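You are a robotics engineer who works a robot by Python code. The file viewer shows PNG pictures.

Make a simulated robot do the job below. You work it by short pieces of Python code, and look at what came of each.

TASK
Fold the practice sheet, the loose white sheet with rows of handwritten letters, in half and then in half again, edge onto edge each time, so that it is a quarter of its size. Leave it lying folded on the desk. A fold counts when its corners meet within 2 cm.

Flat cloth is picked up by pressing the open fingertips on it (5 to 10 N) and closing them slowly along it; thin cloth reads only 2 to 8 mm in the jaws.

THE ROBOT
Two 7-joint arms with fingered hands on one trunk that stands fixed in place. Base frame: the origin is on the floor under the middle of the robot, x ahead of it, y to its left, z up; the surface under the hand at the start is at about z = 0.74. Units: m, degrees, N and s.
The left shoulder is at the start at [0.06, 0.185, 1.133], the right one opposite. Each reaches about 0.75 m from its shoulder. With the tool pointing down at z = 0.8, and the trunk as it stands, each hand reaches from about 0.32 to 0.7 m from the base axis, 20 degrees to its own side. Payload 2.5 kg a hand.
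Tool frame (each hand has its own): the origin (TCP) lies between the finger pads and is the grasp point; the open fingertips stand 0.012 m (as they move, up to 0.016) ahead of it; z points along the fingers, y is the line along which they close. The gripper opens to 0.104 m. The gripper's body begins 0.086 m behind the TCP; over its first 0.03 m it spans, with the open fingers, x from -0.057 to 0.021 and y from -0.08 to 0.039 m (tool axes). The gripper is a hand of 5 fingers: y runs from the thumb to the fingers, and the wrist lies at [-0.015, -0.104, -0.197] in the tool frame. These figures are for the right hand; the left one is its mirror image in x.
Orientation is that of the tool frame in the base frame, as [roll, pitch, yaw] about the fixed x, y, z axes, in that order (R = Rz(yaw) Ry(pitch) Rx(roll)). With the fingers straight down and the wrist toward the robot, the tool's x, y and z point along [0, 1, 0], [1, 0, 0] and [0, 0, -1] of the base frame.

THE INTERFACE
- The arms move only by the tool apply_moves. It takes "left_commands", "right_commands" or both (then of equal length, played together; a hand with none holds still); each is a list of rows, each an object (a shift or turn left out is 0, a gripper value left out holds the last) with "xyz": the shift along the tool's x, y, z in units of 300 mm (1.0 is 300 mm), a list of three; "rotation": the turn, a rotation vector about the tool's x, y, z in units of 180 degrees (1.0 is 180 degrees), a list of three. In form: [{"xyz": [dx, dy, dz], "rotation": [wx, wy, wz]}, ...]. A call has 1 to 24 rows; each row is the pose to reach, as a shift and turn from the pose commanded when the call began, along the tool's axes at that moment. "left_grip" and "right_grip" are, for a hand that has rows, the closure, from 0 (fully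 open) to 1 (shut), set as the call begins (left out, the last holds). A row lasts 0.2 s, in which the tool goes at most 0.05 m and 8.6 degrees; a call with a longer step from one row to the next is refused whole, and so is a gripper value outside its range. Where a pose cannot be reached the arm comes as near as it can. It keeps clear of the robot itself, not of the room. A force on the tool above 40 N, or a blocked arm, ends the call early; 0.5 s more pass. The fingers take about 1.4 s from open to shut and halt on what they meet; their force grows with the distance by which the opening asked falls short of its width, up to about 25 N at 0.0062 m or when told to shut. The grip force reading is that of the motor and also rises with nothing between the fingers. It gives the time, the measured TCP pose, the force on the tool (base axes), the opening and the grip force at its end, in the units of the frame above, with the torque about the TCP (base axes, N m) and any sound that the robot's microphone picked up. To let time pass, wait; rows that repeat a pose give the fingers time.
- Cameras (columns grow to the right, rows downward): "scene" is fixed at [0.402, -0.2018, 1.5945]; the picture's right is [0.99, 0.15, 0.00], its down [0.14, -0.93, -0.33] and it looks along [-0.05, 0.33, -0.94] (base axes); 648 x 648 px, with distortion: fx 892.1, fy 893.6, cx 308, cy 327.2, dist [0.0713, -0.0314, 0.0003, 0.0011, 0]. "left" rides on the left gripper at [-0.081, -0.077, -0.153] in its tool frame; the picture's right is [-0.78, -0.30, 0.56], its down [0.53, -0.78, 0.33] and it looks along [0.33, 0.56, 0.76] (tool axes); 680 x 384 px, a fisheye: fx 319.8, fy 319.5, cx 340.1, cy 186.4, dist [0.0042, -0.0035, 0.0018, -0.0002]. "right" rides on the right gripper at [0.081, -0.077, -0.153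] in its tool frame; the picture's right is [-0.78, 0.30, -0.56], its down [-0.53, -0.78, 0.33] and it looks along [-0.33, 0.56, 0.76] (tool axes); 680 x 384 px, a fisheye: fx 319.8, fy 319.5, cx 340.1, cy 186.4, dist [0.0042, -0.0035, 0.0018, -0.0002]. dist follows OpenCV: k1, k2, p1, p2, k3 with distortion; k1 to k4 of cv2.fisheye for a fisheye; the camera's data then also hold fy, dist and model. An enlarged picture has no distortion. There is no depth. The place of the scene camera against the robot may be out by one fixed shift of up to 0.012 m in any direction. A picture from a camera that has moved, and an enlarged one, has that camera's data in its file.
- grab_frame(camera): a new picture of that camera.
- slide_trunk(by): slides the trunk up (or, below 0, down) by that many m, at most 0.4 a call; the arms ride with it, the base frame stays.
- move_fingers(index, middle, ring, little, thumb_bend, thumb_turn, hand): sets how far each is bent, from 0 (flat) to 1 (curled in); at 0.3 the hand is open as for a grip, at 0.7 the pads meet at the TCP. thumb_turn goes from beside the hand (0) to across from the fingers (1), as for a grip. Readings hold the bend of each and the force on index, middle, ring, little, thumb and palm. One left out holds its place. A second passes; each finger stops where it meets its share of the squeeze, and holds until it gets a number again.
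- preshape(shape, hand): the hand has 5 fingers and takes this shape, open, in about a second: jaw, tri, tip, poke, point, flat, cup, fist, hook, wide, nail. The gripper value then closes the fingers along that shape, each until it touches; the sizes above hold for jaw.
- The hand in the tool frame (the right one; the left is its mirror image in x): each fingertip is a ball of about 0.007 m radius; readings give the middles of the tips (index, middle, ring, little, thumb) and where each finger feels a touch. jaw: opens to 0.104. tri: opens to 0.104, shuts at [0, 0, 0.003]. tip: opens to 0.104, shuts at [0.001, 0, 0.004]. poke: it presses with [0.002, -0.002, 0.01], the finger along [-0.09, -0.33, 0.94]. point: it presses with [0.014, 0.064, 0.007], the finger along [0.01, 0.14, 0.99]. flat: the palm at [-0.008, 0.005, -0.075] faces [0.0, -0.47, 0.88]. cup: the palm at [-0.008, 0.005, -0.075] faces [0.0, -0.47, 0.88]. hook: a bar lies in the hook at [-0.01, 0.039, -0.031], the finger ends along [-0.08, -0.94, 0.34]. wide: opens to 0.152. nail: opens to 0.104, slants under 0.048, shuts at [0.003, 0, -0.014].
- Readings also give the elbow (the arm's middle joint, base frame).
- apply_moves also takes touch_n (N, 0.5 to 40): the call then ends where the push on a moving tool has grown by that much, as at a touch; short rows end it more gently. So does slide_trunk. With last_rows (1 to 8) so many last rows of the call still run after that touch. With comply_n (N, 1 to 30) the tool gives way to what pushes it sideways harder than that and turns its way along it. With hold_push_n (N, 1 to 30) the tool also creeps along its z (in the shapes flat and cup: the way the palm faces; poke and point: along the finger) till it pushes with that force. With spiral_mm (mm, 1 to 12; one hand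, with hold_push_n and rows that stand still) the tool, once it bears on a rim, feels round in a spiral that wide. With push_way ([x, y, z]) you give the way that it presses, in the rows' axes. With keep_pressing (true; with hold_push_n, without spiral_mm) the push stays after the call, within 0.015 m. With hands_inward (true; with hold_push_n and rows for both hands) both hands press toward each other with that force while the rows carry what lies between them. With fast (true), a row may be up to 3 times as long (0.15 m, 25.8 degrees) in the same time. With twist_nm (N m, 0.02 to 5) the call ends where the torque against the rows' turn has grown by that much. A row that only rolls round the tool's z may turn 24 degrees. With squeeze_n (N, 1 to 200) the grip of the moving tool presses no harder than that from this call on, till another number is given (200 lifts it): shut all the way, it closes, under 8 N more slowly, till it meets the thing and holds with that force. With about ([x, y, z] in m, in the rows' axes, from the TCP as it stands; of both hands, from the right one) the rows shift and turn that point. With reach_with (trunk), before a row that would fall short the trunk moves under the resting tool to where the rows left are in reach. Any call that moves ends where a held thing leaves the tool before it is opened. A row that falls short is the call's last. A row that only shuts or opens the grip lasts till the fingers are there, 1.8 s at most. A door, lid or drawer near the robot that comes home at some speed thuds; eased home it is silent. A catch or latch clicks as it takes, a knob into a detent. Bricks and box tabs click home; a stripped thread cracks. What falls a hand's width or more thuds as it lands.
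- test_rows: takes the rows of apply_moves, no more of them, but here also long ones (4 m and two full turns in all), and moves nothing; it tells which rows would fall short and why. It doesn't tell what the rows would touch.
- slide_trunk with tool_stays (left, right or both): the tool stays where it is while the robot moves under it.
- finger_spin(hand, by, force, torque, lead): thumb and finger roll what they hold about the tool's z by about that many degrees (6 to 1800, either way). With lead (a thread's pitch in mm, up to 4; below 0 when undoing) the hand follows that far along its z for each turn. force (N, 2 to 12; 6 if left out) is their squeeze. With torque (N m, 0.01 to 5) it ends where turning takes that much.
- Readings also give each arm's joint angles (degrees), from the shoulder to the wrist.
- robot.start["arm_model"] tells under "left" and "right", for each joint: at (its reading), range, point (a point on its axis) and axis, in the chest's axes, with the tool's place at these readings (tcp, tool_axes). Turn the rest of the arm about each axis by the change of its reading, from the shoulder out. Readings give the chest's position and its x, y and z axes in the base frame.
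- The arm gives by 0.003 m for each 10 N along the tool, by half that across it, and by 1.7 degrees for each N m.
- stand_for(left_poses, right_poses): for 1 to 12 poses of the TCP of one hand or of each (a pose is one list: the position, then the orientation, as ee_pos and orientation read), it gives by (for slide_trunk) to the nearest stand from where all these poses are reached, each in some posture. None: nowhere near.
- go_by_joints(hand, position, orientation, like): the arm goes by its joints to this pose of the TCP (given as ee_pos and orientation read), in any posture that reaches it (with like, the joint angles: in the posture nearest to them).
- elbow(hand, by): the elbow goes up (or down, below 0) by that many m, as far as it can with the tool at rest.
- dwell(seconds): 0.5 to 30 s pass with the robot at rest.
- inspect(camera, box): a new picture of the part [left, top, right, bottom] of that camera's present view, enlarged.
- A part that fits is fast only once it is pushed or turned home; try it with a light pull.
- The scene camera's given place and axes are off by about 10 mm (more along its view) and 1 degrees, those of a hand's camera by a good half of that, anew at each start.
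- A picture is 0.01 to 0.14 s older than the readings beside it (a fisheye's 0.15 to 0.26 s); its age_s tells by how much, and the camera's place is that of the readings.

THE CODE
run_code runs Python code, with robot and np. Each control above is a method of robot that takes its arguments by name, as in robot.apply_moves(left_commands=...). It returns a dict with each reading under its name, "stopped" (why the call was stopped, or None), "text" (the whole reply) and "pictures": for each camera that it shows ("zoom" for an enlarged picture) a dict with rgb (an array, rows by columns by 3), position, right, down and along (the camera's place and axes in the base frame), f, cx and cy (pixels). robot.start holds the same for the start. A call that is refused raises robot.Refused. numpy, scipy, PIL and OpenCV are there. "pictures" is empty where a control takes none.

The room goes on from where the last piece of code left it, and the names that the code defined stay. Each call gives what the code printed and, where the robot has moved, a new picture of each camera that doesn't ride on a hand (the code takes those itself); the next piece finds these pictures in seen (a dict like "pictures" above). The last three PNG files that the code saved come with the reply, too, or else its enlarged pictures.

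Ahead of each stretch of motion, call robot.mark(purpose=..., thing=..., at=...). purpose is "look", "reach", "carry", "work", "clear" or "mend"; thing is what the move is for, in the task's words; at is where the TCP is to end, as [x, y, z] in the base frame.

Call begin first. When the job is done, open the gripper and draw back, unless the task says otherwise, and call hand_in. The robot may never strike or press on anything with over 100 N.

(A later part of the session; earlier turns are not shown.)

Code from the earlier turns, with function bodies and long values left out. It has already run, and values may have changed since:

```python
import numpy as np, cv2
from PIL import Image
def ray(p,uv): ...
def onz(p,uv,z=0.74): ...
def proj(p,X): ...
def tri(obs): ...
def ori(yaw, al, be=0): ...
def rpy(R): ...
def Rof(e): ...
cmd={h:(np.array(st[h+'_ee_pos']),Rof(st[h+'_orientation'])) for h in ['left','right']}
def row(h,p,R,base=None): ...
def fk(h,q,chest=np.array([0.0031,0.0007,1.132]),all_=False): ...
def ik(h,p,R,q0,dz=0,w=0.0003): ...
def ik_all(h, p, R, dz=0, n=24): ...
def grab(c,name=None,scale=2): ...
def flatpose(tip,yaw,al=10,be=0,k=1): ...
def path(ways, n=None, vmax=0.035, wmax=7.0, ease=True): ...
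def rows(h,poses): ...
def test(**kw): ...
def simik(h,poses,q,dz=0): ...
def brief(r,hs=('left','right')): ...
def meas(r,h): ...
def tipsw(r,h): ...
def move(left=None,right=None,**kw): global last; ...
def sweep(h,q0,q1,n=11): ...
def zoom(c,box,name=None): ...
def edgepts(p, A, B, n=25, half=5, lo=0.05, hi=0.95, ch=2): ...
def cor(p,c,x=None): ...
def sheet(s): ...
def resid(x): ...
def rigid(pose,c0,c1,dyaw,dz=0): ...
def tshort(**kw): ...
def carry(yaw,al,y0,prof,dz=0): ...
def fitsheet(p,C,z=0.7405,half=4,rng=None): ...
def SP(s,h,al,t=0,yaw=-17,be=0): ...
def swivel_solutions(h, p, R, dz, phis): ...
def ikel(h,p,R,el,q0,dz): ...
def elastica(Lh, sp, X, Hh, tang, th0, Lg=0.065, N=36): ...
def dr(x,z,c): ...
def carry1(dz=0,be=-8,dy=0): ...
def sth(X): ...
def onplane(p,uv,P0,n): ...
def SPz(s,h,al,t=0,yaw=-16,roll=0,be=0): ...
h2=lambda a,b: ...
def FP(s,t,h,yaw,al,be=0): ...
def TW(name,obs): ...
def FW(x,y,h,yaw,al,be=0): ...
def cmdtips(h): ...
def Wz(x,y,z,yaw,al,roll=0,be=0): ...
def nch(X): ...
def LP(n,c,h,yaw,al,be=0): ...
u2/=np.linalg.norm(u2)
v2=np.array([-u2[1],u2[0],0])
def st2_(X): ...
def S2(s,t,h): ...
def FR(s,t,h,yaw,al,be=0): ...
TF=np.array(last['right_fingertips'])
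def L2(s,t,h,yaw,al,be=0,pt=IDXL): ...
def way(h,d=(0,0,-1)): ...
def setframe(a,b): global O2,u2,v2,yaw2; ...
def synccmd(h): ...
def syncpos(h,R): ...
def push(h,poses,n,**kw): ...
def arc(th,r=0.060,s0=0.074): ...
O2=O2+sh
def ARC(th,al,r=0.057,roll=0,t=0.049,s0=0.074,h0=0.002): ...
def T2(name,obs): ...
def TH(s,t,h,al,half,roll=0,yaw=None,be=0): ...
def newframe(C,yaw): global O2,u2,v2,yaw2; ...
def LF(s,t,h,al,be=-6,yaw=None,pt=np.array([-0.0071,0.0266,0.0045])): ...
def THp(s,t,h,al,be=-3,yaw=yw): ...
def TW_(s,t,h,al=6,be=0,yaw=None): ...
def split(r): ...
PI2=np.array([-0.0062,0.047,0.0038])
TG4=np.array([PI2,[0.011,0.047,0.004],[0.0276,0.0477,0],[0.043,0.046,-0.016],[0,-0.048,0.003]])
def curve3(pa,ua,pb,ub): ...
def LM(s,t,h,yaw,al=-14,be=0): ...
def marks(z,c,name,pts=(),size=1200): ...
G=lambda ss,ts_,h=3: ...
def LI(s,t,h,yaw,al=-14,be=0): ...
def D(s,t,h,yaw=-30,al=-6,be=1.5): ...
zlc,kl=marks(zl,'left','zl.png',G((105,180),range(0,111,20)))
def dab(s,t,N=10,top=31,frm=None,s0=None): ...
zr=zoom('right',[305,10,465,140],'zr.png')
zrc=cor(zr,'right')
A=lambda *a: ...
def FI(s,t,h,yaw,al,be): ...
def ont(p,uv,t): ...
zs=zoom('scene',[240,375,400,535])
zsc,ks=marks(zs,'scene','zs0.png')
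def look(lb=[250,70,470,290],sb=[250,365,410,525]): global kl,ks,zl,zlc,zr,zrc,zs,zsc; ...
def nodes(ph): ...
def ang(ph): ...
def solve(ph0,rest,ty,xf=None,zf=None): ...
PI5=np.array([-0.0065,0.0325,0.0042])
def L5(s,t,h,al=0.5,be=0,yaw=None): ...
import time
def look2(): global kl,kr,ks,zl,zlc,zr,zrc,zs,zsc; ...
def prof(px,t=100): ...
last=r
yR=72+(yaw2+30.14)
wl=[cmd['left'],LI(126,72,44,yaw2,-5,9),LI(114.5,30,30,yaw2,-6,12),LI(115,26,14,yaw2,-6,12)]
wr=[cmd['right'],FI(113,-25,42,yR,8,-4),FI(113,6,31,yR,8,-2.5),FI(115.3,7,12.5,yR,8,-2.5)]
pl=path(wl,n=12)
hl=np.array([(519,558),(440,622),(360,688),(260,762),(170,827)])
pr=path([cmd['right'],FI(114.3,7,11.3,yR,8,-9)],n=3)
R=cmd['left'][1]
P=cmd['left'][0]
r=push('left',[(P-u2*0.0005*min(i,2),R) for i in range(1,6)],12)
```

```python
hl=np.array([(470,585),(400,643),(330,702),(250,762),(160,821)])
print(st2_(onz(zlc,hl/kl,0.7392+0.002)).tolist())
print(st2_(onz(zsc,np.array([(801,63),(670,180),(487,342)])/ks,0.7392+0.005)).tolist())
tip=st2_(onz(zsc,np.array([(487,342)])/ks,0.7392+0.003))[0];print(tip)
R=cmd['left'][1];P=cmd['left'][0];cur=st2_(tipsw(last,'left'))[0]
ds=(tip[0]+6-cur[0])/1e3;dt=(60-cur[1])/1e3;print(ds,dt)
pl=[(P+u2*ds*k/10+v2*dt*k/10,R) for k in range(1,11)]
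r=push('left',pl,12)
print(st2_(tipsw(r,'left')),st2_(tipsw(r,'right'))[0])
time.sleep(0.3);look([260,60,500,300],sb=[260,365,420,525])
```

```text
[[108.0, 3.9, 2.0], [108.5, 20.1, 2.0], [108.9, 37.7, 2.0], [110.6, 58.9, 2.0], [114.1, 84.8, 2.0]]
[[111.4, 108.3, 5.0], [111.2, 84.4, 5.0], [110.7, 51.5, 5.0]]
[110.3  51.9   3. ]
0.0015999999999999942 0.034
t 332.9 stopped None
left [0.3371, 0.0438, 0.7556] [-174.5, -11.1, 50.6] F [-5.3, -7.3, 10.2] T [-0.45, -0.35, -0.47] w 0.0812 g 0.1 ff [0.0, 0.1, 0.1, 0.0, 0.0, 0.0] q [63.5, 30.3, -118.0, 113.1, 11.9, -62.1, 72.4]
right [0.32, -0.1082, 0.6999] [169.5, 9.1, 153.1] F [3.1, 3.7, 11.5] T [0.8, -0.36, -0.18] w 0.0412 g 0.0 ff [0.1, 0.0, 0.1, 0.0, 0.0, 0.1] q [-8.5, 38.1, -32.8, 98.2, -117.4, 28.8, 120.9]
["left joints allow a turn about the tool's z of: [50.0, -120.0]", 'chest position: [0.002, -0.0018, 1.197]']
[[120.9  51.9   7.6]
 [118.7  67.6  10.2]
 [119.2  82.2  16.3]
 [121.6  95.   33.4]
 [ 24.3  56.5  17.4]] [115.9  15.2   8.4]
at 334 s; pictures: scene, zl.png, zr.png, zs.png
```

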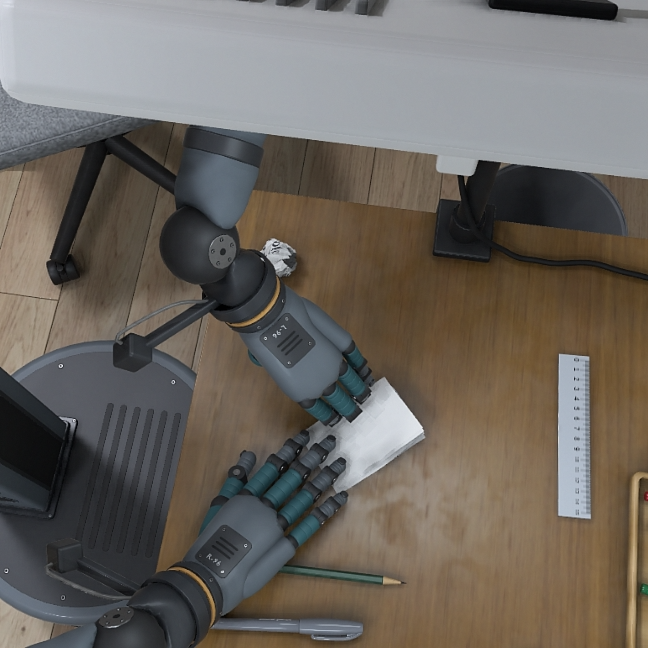

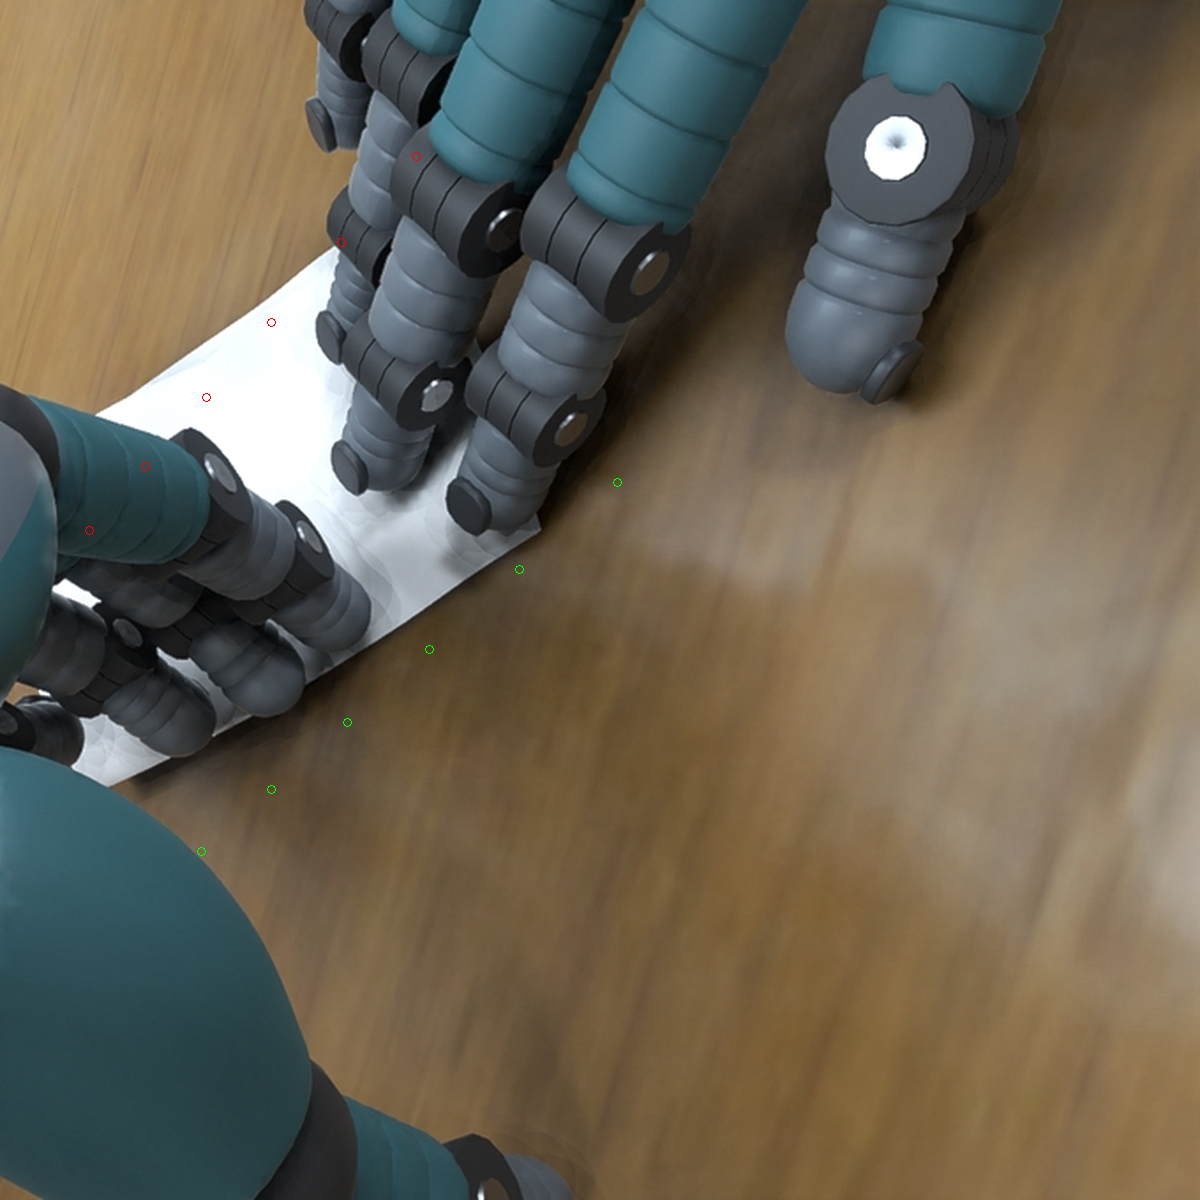

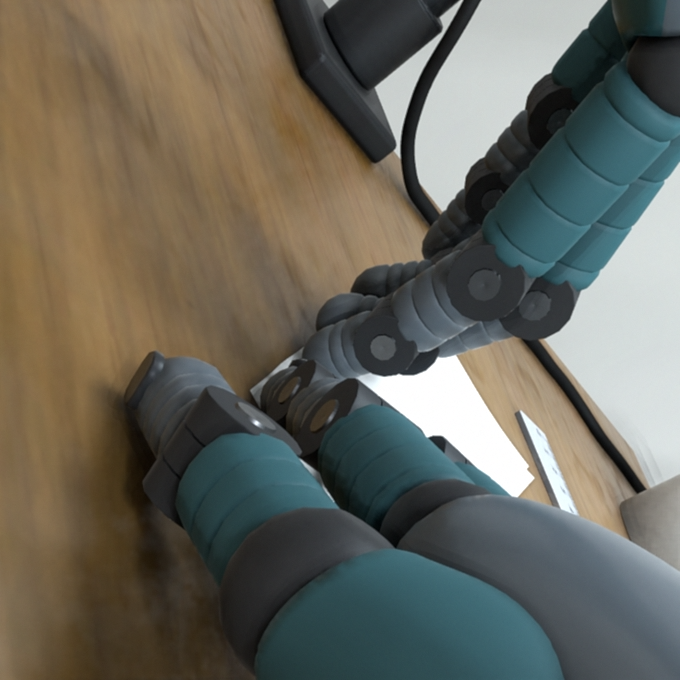

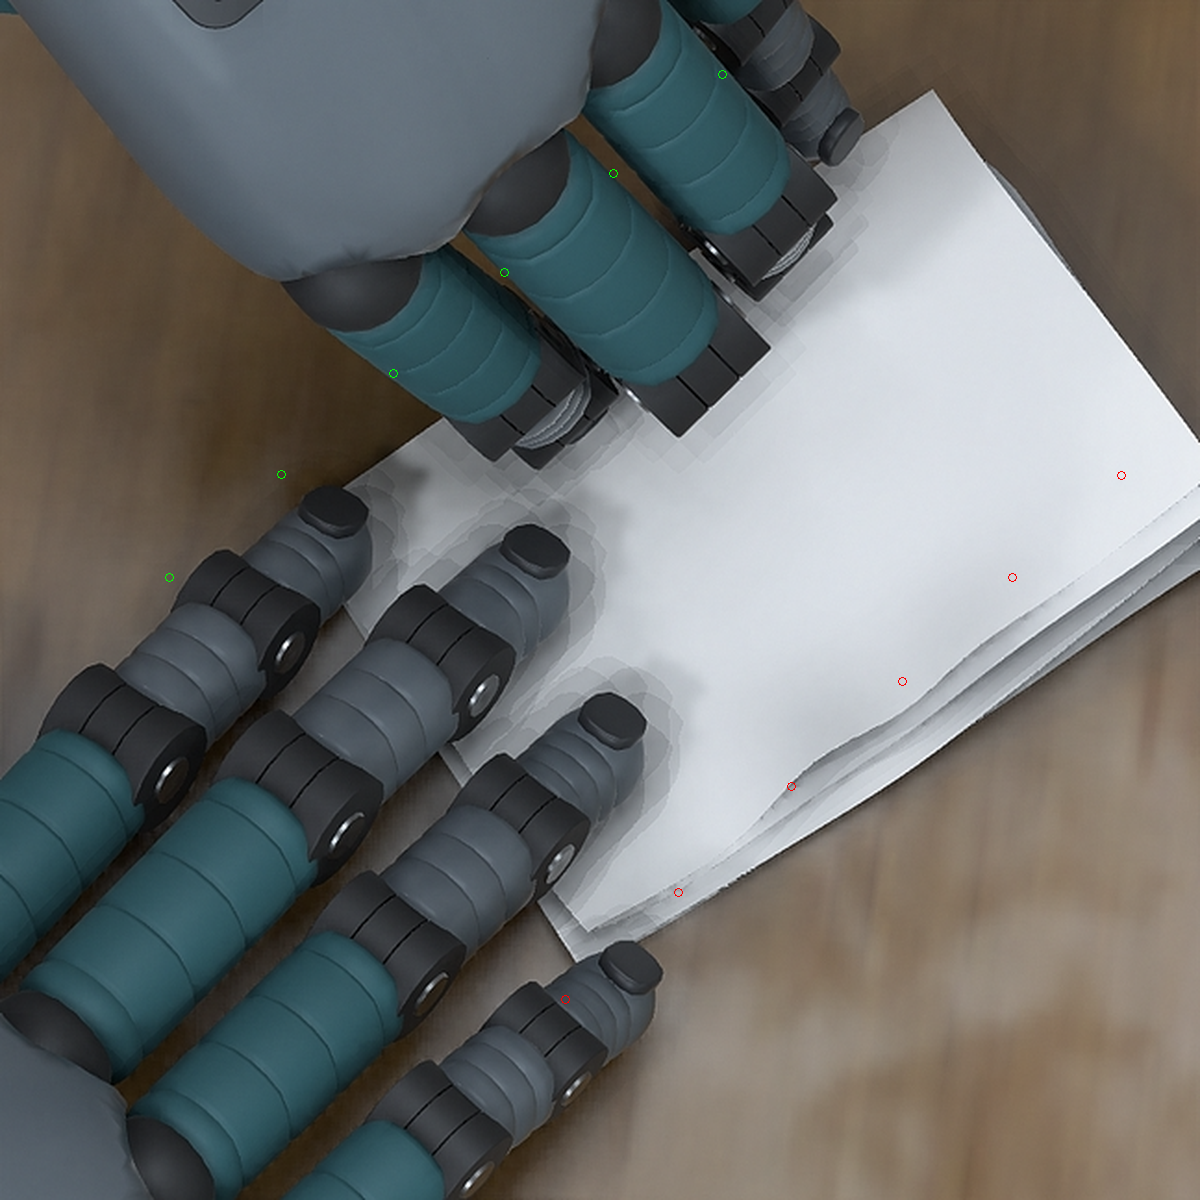

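```python
RL=cmd['left'][1];RR=cmd['right'][1]
syncpos('left',RL);syncpos('right',RR)
PL=cmd['left'][0];PR=cmd['right'][0]
print(st2_(PL+RL@PI2),st2_(PR+RR@TF[0]))
zz=np.array([0,0,1.])
cl=st2_(PL+RL@PI2)[0];cr=st2_(PR+RR@TF[0])[0]
wl=[(PL,RL),LI(120,53,11,yaw2,-6,12),LI(119,54,24,yaw2,-6,12),LI(122,70,44,yaw2-3,-5,10),LI(150,130,58,yaw2-8,-4,6)]
pl=[LI(cl[0]*0.5+60,cl[1]*0.5+26,cl[2]*0.6+4,yaw2,-6,12)]+path(wl[1:2]+wl[1:2],n=1)+path(wl[1:],n=14)
endR=flatpose([0.53,-0.12,0.805],72,8,-6,k=0)
wr=[(PR,RR),FI(115.5,14,12,yR,8,-9),FI(114,12,30,yR,8,-8),FI(125,0,58,yR,8,-7),endR]
pr=[(PR,RR),(PR,RR)]+[FI(cr[0]*0.5+57.7,cr[1]*0.5+7,cr[2]*0.5+6,yR,8,-9),wr[1],FI(114.7,13,20,yR,8,-8.5)]+path(wr[2:],n=11)
print(len(pl),len(pr))
for (P,R),(Q,S) in zip(pl,pr):
    a=P+TG4@R.T;b=Q+TF@S.T
    print(st2_(a[0])[0],st2_(b[0])[0],round(np.linalg.norm(a[:,None]-b[None],axis=2).min()*1e3))
print(tshort(left=pl,right=pr))
```

```text
[[115.2  60.3   2. ]] [[115.4   7.2 -12.4]]
16 16
[117.6  56.2   5.2] [115.4   7.2 -12.4] 42
[120.  53.  11.] [115.4   7.2 -12.4] 41
[119.7  53.3  17.4] [115.4  10.6  -0.2] 36
[119.   54.   23.8] [115.5  14.   12. ] 32
[118.9  56.4  30.5] [114.7  13.   20. ] 34
[119.8  61.7  37.4] [120.    5.3  49. ] 48
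[121.5  68.3  42.9] [126.9  -1.9  58.5] 63
[123.4  74.3  46.2] [136.5  -7.6  60.4] 76
[125.7  81.   49.1] [150.3 -10.7  62. ] 89
[128.6  88.1  51.6] [168.4 -10.6  63.3] 103
[131.8  95.6  53.7] [190.7  -6.9  64.3] 117
[135.3 103.2  55.3] [216.3   0.1  65. ] 131
[139.1 110.6  56.5] [244.   10.   65.4] 146
[142.9 117.6  57.3] [272.3  21.7  65.6] 161
[146.5 124.1  57.8] [299.6  34.2  65.8] 178
[150. 130.  58.] [324.7  46.5  65.8] 194
every row is in reach
at 334 s; pictures: scene
```

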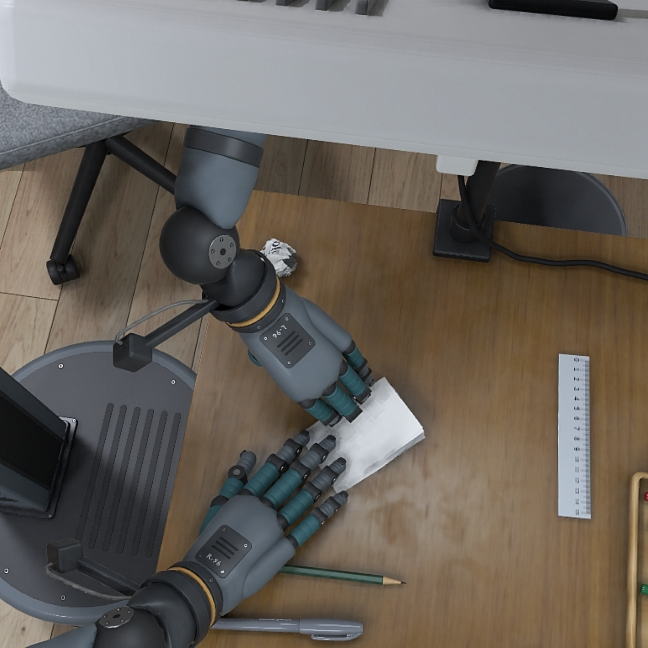

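```python
robot.mark(purpose='clear',thing='folded practice sheet',at=[float(x) for x in pl[-1][0]])
r=move(left=pl,right=pr)
print(st2_(tipsw(r,'left'))[0],st2_(tipsw(r,'right'))[0])
if r['stopped']:
    syncpos('left',cmd['left'][1]);syncpos('right',cmd['right'][1])
else:
    time.sleep(0.8);grab('right');
    look([260,10,500,250],sb=[275,365,435,525])
```

```text
t 335.2 stopped stopped in row 6 (right hand): the held thing left the tool; the commanded pose is now the measured one
left [0.3411, 0.0455, 0.777] [-173.4, -11.7, 51.1] F [0.0, -0.1, 0.2] T [0.01, 0.05, -0.01] w 0.0816 g 0.0 ff [0.0, 0.0, 0.0, 0.1, 0.1, 0.0] q [65.7, 30.8, -116.0, 116.5, 16.3, -65.8, 70.4]
right [0.3198, -0.1049, 0.7186] [171.7, 8.8, 153.9] F [-0.5, 0.2, -0.4] T [0.0, -0.01, 0.04] w 0.0388 g 0.0 ff [0.0, 0.0, 0.0, 0.0, 0.1, 0.1] q [-10.3, 37.9, -29.1, 105.0, -125.3, 35.9, 128.8]
["left joints allow a turn about the tool's z of: [50.0, -120.0]", "right joints allow a turn about the tool's z of: [50.0, -260.0]", 'chest position: [0.0032, -0.0007, 1.197]', 'stopped in row 6 (right hand): the held thing left the tool; the commanded pose is now the measured one']
[119.6  55.5  26.6] [112.9  13.8  15.3]
at 335 s; pictures: scene
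```

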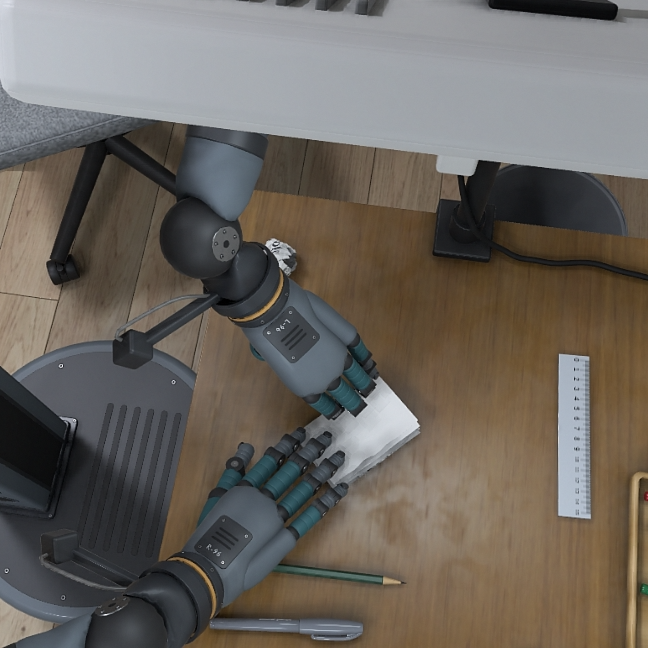

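```python
pl=path([cmd['left'],LI(122,70,44,yaw2-3,-5,10),LI(150,130,58,yaw2-8,-4,6)],n=13)
pr=[FI(112.7,13.5,23,yR,8,-8.5),FI(112.5,12,35,yR,8,-8)]+path([FI(112.5,12,35,yR,8,-8),FI(122,2,58,yR,8,-7),endR],n=11)
r=move(left=pl,right=pr)
print(st2_(tipsw(r,'left'))[0],st2_(tipsw(r,'right'))[0])
time.sleep(0.8)
look([260,10,500,250],sb=[275,365,435,525]);g=grab('right')
Image.fromarray(g['rgb']).save('gr.png')
```

```text
t 339.1 stopped None
left [0.4151, 0.0908, 0.8034] [-175.9, -6.4, 44.1] F [0.3, -0.5, -0.3] T [0.0, 0.0, 0.0] w 0.0816 g 0.1 ff [0.0, 0.0, 0.0, 0.0, 0.0, 0.1] q [80.1, 41.7, -119.8, 108.3, 33.6, -36.6, 51.3]
right [0.5161, -0.2126, 0.7686] [172.3, 6.1, 162.0] F [0.6, -0.6, -0.1] T [0.01, -0.02, -0.02] w 0.0388 g 0.0 ff [0.1, 0.1, 0.0, 0.0, 0.0, 0.1] q [39.3, 30.0, -30.2, 45.4, -91.8, 65.6, 87.6]
["left joints allow a turn about the tool's z of: [20.0, -150.0]", "right joints allow a turn about the tool's z of: [70.0, -10.0]", 'chest position: [0.0053, -0.0007, 1.1959]']
[149.1 130.   55.4] [323.8  45.2  65.2]
at 339 s; pictures: scene, zr.png, zs.png, gr.png
```

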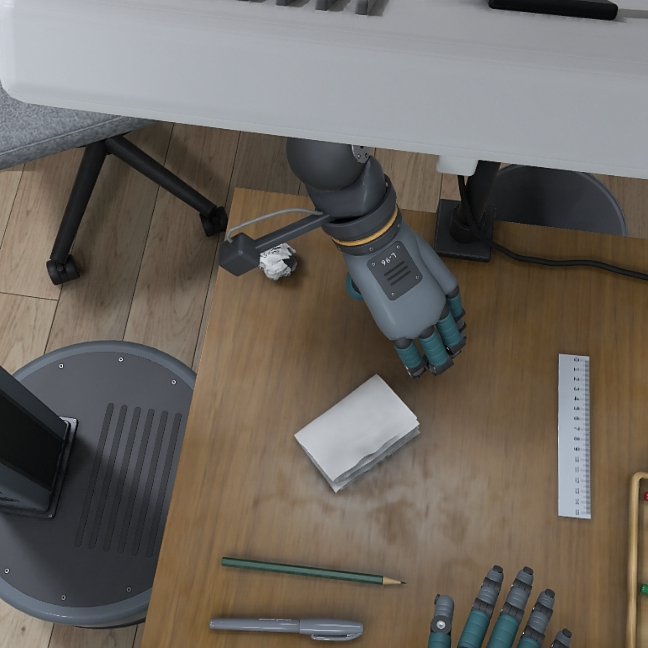

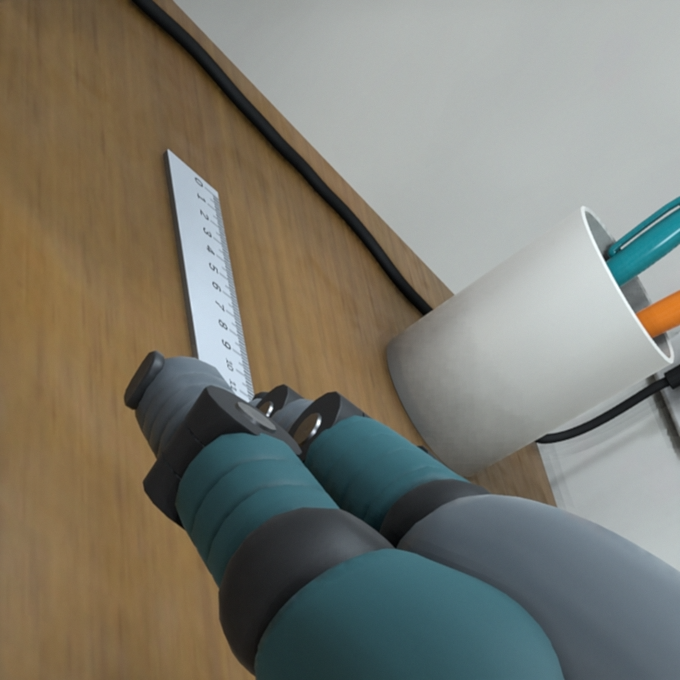

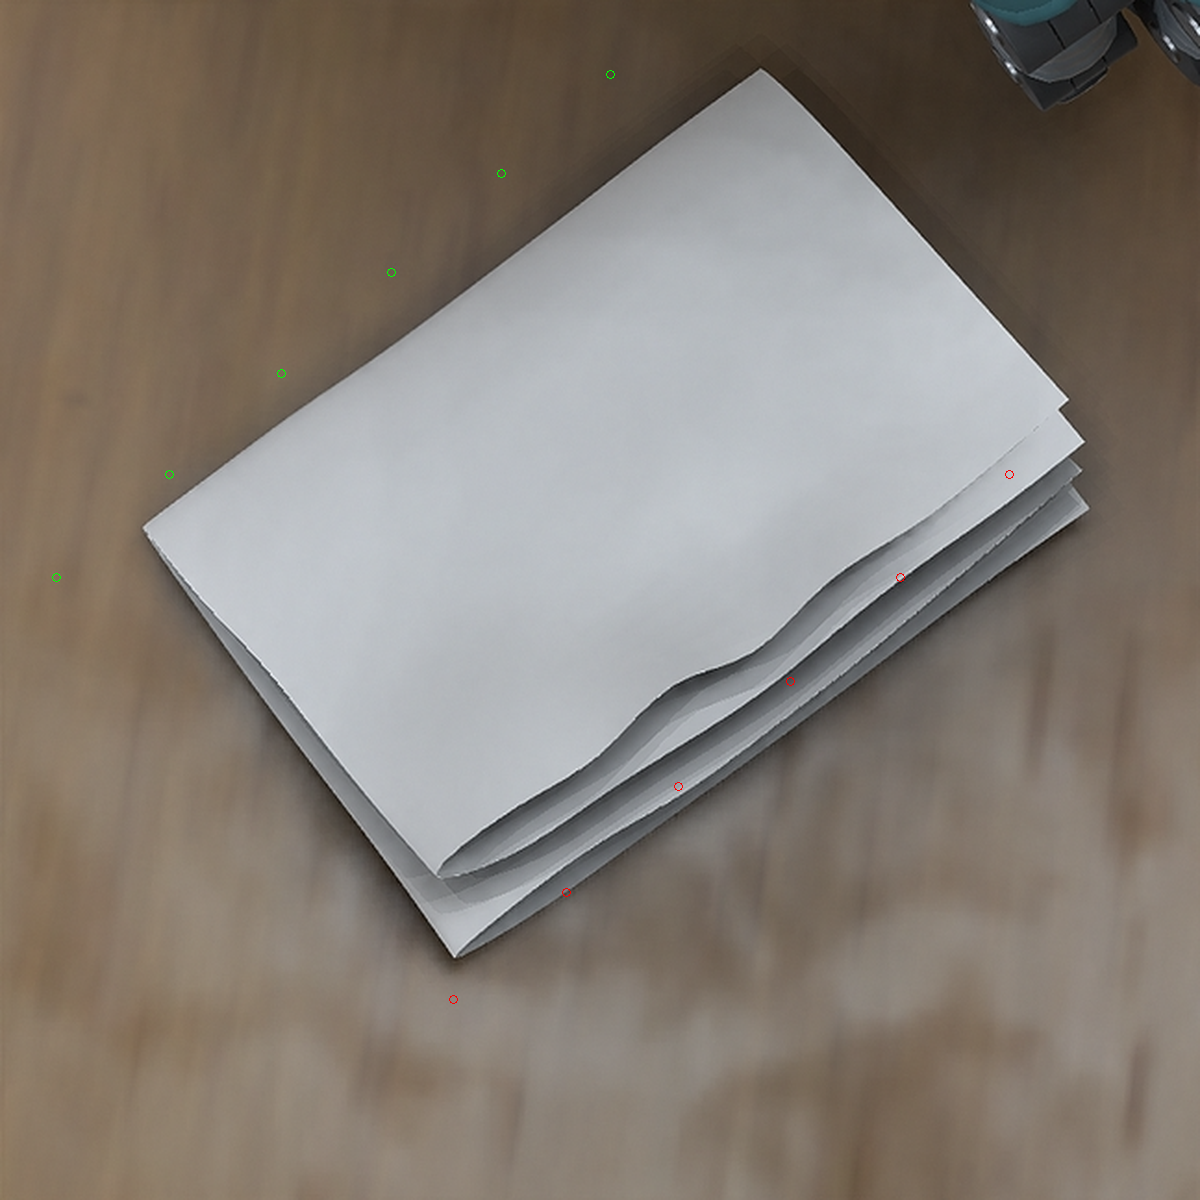

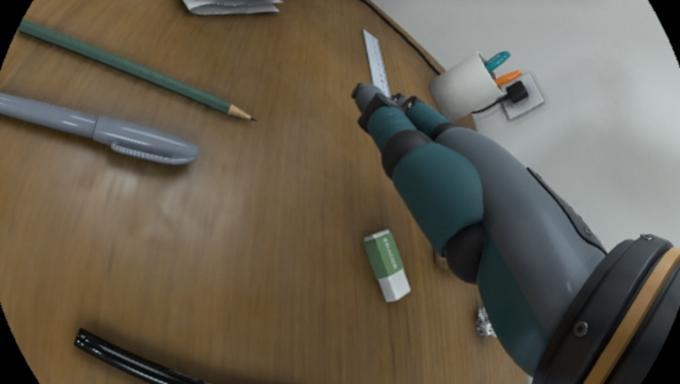

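```python
z2=zoom('right',[175,0,295,50]);z2c,k2=marks(z2,'right','z2.png',[],size=1400)
zl=zoom('left',[290,10,530,250]);zlc,kl=marks(zl,'left','zl.png',[])
print(z2['rgb'].shape)
```

```text
(680, 680, 3)
at 339 s; pictures: z2.png, zl.png
```

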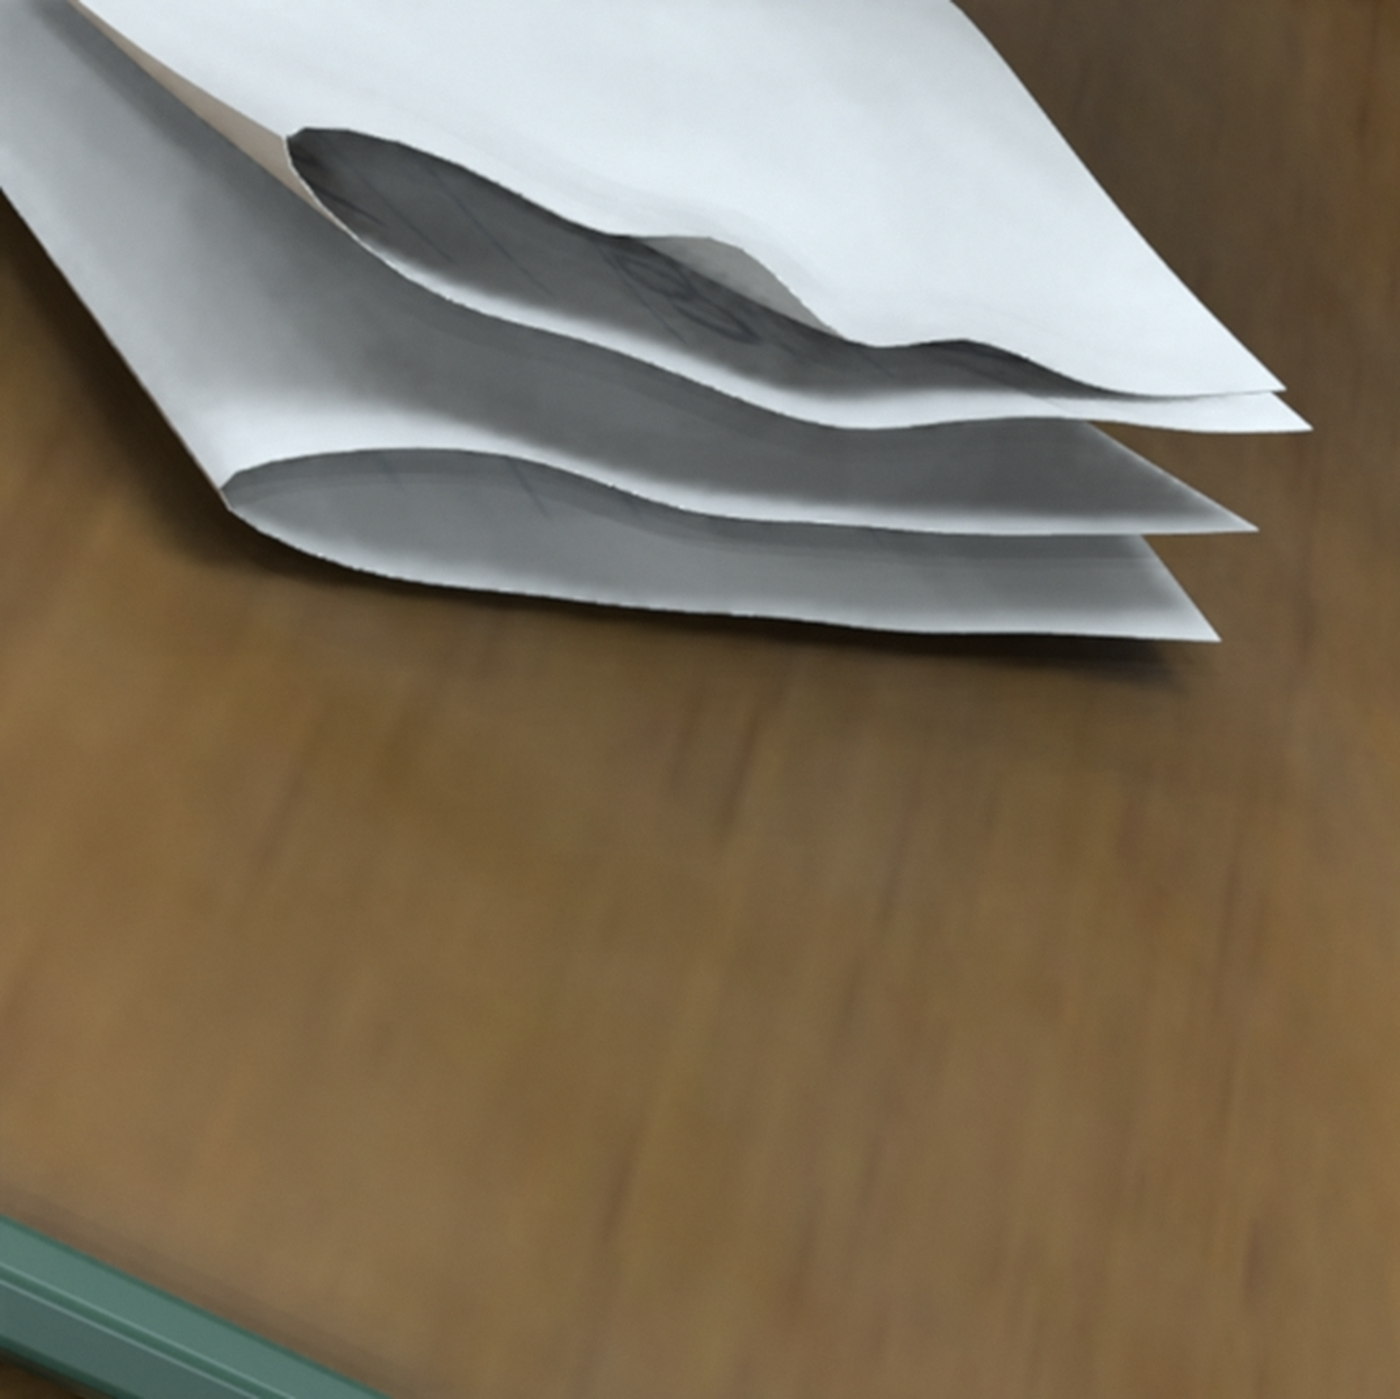

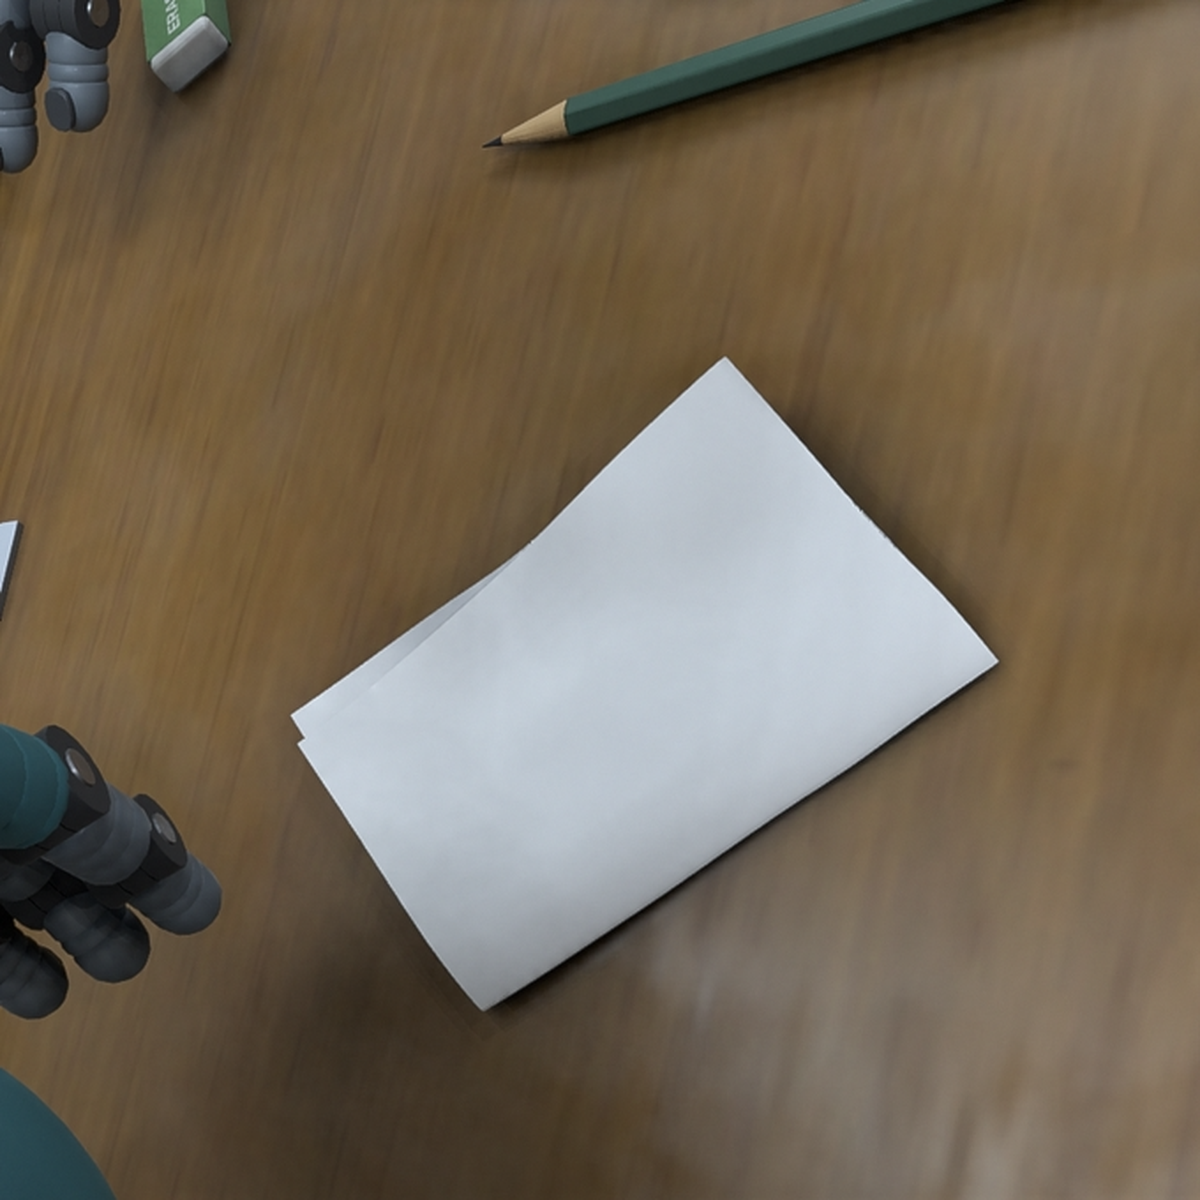

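```python
def corners(S,Rr):
    X={k:T2(k,[(zsc,A(*S[k])/ks),(z2c,A(*Rr[k])/k2)]) for k in S}
    for a,b in (('L1','L2'),('L3','L4'),('L2','L3'),('L1','L3'),('L1','L4'),('TR','BR')):
        d=(X[a]-X[b])*1e3;print(a,b,'3D',round(np.linalg.norm(d),1),'plan',round(np.linalg.norm(d[:2]),1))
    return X
XX=corners(dict(L1=(1089,509),L2=(1082,470),L3=(1084,441),L4=(1069,399),TR=(438,876),BR=(455,958)),dict(L1=(1221,640),L2=(1259,530),L3=(1313,429),L4=(1286,388),TR=(287,140),BR=(225,497)))
T2('L4',[(zsc,A(1069,399)/ks),(zlc,A(297,743)/kl)]);T2('L3',[(zsc,A(1084,441)/ks),(zlc,A(291,715)/kl)]);T2('TR',[(zsc,A(438,876)/ks),(zlc,A(725,357)/kl)])
XH=T2('HL',[(zsc,A(761,69)/ks),(zlc,A(485,1011)/kl)]);XR=T2('HR',[(zsc,A(143,528)/ks),(zlc,A(998,661)/kl)])
```

```text
L1 [190.8 103.    8.5] [0.1 0.1]
L2 [187.6 103.6  18.3] [0. 0.]
L3 [186.3 104.   28.5] [0. 0.]
L4 [180.9 106.7  27.3] [0.1 0.1]
TR [170.6   6.   29.2] [0. 0.]
BR [177.1   3.4   8.1] [0.3 0.3]
L1 L2 3D 10.3 plan 3.3
L3 L4 3D 6.2 plan 6.1
L2 L3 3D 10.3 plan 1.4
L1 L3 3D 20.5 plan 4.6
L1 L4 3D 21.5 plan 10.6
TR BR 3D 22.3 plan 7.0
L4 [180.7 106.8  24.6] [0.6 0.6]
L3 [186.  104.   25.7] [0.6 0.6]
TR [170.    5.9  26.2] [0.5 0.5]
HL [118.7 113.8   4.9] [0.9 0.9]
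HR [107.4  12.4   1.7] [0.5 0.5]
at 339 s; pictures: none, as the robot has not moved
```

```python
XB=onz(zsc,np.array([(455,958)])/ks,0.7392+0.006)[0]
d=XH-XR;yh=np.degrees(np.arctan2(d[1],d[0]))-90
d2=XB-XR;yc=np.degrees(np.arctan2(d2[1],d2[0]));print(yh,yc)
C,H,HL=XB,XR,XH
newframe(C,(yh+yc)/2);print(yaw2,O2)
for n_,X in list(XX.items())+[('HR',XR),('HL',XH)]: print(n_,st2_(X)[0])
print(st2_(tipsw(last,'left')))
def L5(s,t,h,al=-1.5,be=0,yaw=None): return LF(s/1e3,t/1e3,h/1e3,al,be,yaw=(yaw2 if yaw is None else yaw),pt=PI5)
ways=[cmd['left'],L5(152,60,52,-3,3),L5(161,13,45),L5(164.5,9.5,34),L5(168,9,24),L5(170.5,9,13)]
pl=path(ways,n=13)
for P,R in pl: print(st2_(P+R@PI5)[0],st2_(P+R@np.array([0,-0.0335,0.0035]))[0])
print(tshort(left=pl))
def campx(P,R,X):
    o=P+R@np.array([0.081,-0.077,-0.153]);ax=np.array([[-0.78,0.30,-0.56],[-0.53,-0.78,0.33],[-0.33,0.56,0.76]])@R.T
    q=(np.atleast_2d(X)-o)@ax.T;rr=np.linalg.norm(q[:,:2],axis=1);th=np.arctan2(rr,q[:,2]);return np.round(320*q[:,:2]*(th/rr)[:,None]+[340,186]),st2_(o)[0]
pts=np.array([XX['L1'],XX['L4'],XX['TR'],XX['BR'],XR,XH])
print(campx(*cmd['right'],pts))
for tip,yw,al,be in (([0.49,-0.12,0.805],90,8,-6),([0.47,-0.13,0.80],88,8,-6),([0.45,-0.14,0.80],85,8,-6),([0.45,-0.14,0.80],78,8,-6)):
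    q=flatpose(tip,yw,al,be,k=0);print(tip,yw,campx(*q,pts)[0].tolist(),campx(*q,pts)[1],tshort(right=path([cmd['right'],q],n=13)))
```

```text
-44.486174802670455 -45.513882056152056
-45.00002842941126 [0.2597 0.0649 0.7392]
L1 [182.2 100.5   8.5]
L2 [178.9 100.7  18.3]
L3 [177.6 100.9  28.5]
L4 [171.9 103.   27.3]
TR [173.7   1.8  29.2]
BR [180.5  -0.    8.1]
HR [110.2   0.6   1.7]
HL [109.3 102.7   4.9]
[[137.6 122.3  55.4]
 [138.5 139.2  58.1]
 [138.9 154.3  63. ]
 [140.8 168.4  79. ]
 [ 44.  128.4  64.1]]
[128.5 114.7  58. ] [ 62.8 121.8  63.8]
[133.3 105.7  57.2] [ 67.6 112.7  62.8]
[138.2  95.6  56.2] [ 72.4 102.3  61.6]
[143.   84.5  54.9] [77.2 91.  60.2]
[147.6  72.6  53.5] [81.8 79.  58.5]
[151.9  60.2  52. ] [86.1 66.4 56.5]
[154.9  45.6  50.8] [88.9 51.9 54.6]
[156.5  30.   49.5] [90.5 36.4 52.6]
[158.6  17.7  47.3] [92.6 24.2 49.9]
[162.3  11.7  42.6] [96.3 18.2 45. ]
[165.4   9.1  31.2] [99.4 15.6 33.6]
[168.6   9.   21.6] [102.7  15.5  24. ]
[170.5   9.   13. ] [104.5  15.5  15.4]
every row is in reach
(array([[280.,  14.],
       [288.,  -6.],
       [203., -12.],
       [192.,  14.],
       [162., -31.],
       [247., -29.]]), array([ 337. , -144.9,  160.8]))
[0.49, -0.12, 0.805] 90 [[342.0, 52.0], [352.0, 36.0], [279.0, 10.0], [265.0, 31.0], [246.0, -11.0], [319.0, 10.0]] [ 371.4 -158.4  160.8] every row is in reach
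[0.47, -0.13, 0.8] 88 [[356.0, 56.0], [366.0, 39.0], [300.0, 17.0], [286.0, 37.0], [263.0, -7.0], [332.0, 13.0]] [ 357.6 -182.2  155.8] every row is in reach
[0.45, -0.14, 0.8] 85 [[365.0, 59.0], [374.0, 43.0], [315.0, 26.0], [302.0, 45.0], [274.0, 0.0], [339.0, 16.0]] [ 340.4 -206.9  155.8] every row is in reach
[0.45, -0.14, 0.8] 78 [[354.0, 49.0], [362.0, 32.0], [304.0, 22.0], [292.0, 43.0], [258.0, -4.0], [323.0, 6.0]] [ 316.  -212.9  155.8] every row is in reach
at 339 s; pictures: scene
```

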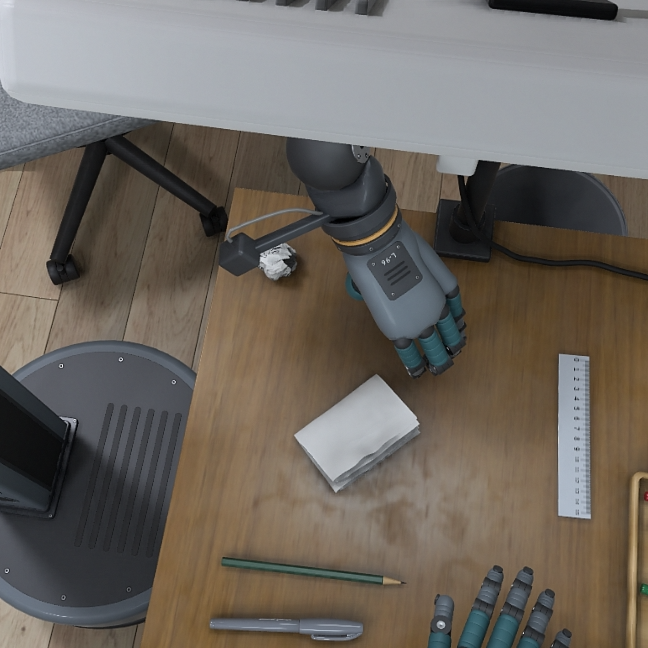

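```python
q=flatpose([0.445,-0.142,0.80],92,8,-6,k=0);print(campx(*q,pts))
pr=path([cmd['right'],q],n=14);pl=path(ways,n=14)
print(tshort(left=pl,right=pr))
robot.mark(purpose='reach',thing='top flap of the folded practice sheet',at=[float(x) for x in pl[-1][0]])
r=move(left=pl,right=pr,left_grip=0.51,squeeze_n=20)
print(st2_(tipsw(r,'left')),r['left_bend'])
def look3(rb=[265,0,395,90],lb=[240,70,510,340],sb=[275,365,435,525]):
    global zl,zr,zs,zlc,zrc,zsc,kl,ks,kr
    zl=zoom('left',lb);zlc,kl=marks(zl,'left','zl.png',G((110,180),range(0,111,20)))
    zr=zoom('right',rb);zrc,kr=marks(zr,'right','zr.png',[],size=1200)
    zs=zoom('scene',sb);zsc,ks=marks(zs,'scene','zs.png',G((110,180),range(0,111,20)))
time.sleep(0.5);look3([270,0,390,120])
```

```text
(array([[379.,  72.],
       [389.,  57.],
       [330.,  33.],
       [316.,  51.],
       [294.,   8.],
       [356.,  30.]]), array([ 361.7, -203. ,  155.8]))
every row is in reach
t 343.0 stopped None
left [0.3677, -0.0234, 0.7565] [-178.3, -0.3, 45.4] F [0.3, 0.2, 0.8] T [0.02, 0.02, 0.0] w 0.0502 g 0.1 ff [0.1, 0.1, 0.0, 0.0, 0.0, 0.0] q [63.7, 24.8, -112.9, 101.0, 20.4, -43.6, 66.4]
right [0.4642, -0.2318, 0.7649] [172.2, 5.8, -178.1] F [-0.9, 0.2, 0.4] T [0.03, -0.01, -0.01] w 0.0388 g 0.1 ff [0.0, 0.0, 0.0, 0.0, 0.0, 0.0] q [39.6, 33.0, -32.2, 42.4, -88.1, 80.5, 69.2]
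["left joints allow a turn about the tool's z of: [40.0, -110.0]", "right joints allow a turn about the tool's z of: [90.0, -20.0]", 'chest position: [0.0036, -0.0013, 1.1967]']
[[170.6   8.2  12. ]
 [171.1  25.5  12.1]
 [172.2  41.9  15.5]
 [173.9  56.4  27.9]
 [106.2  13.9  15. ]] [0.5, 0.51, 0.5, 0.5, 0.51, 1.0]
at 343 s; pictures: scene, zl.png, zr.png, zs.png
```

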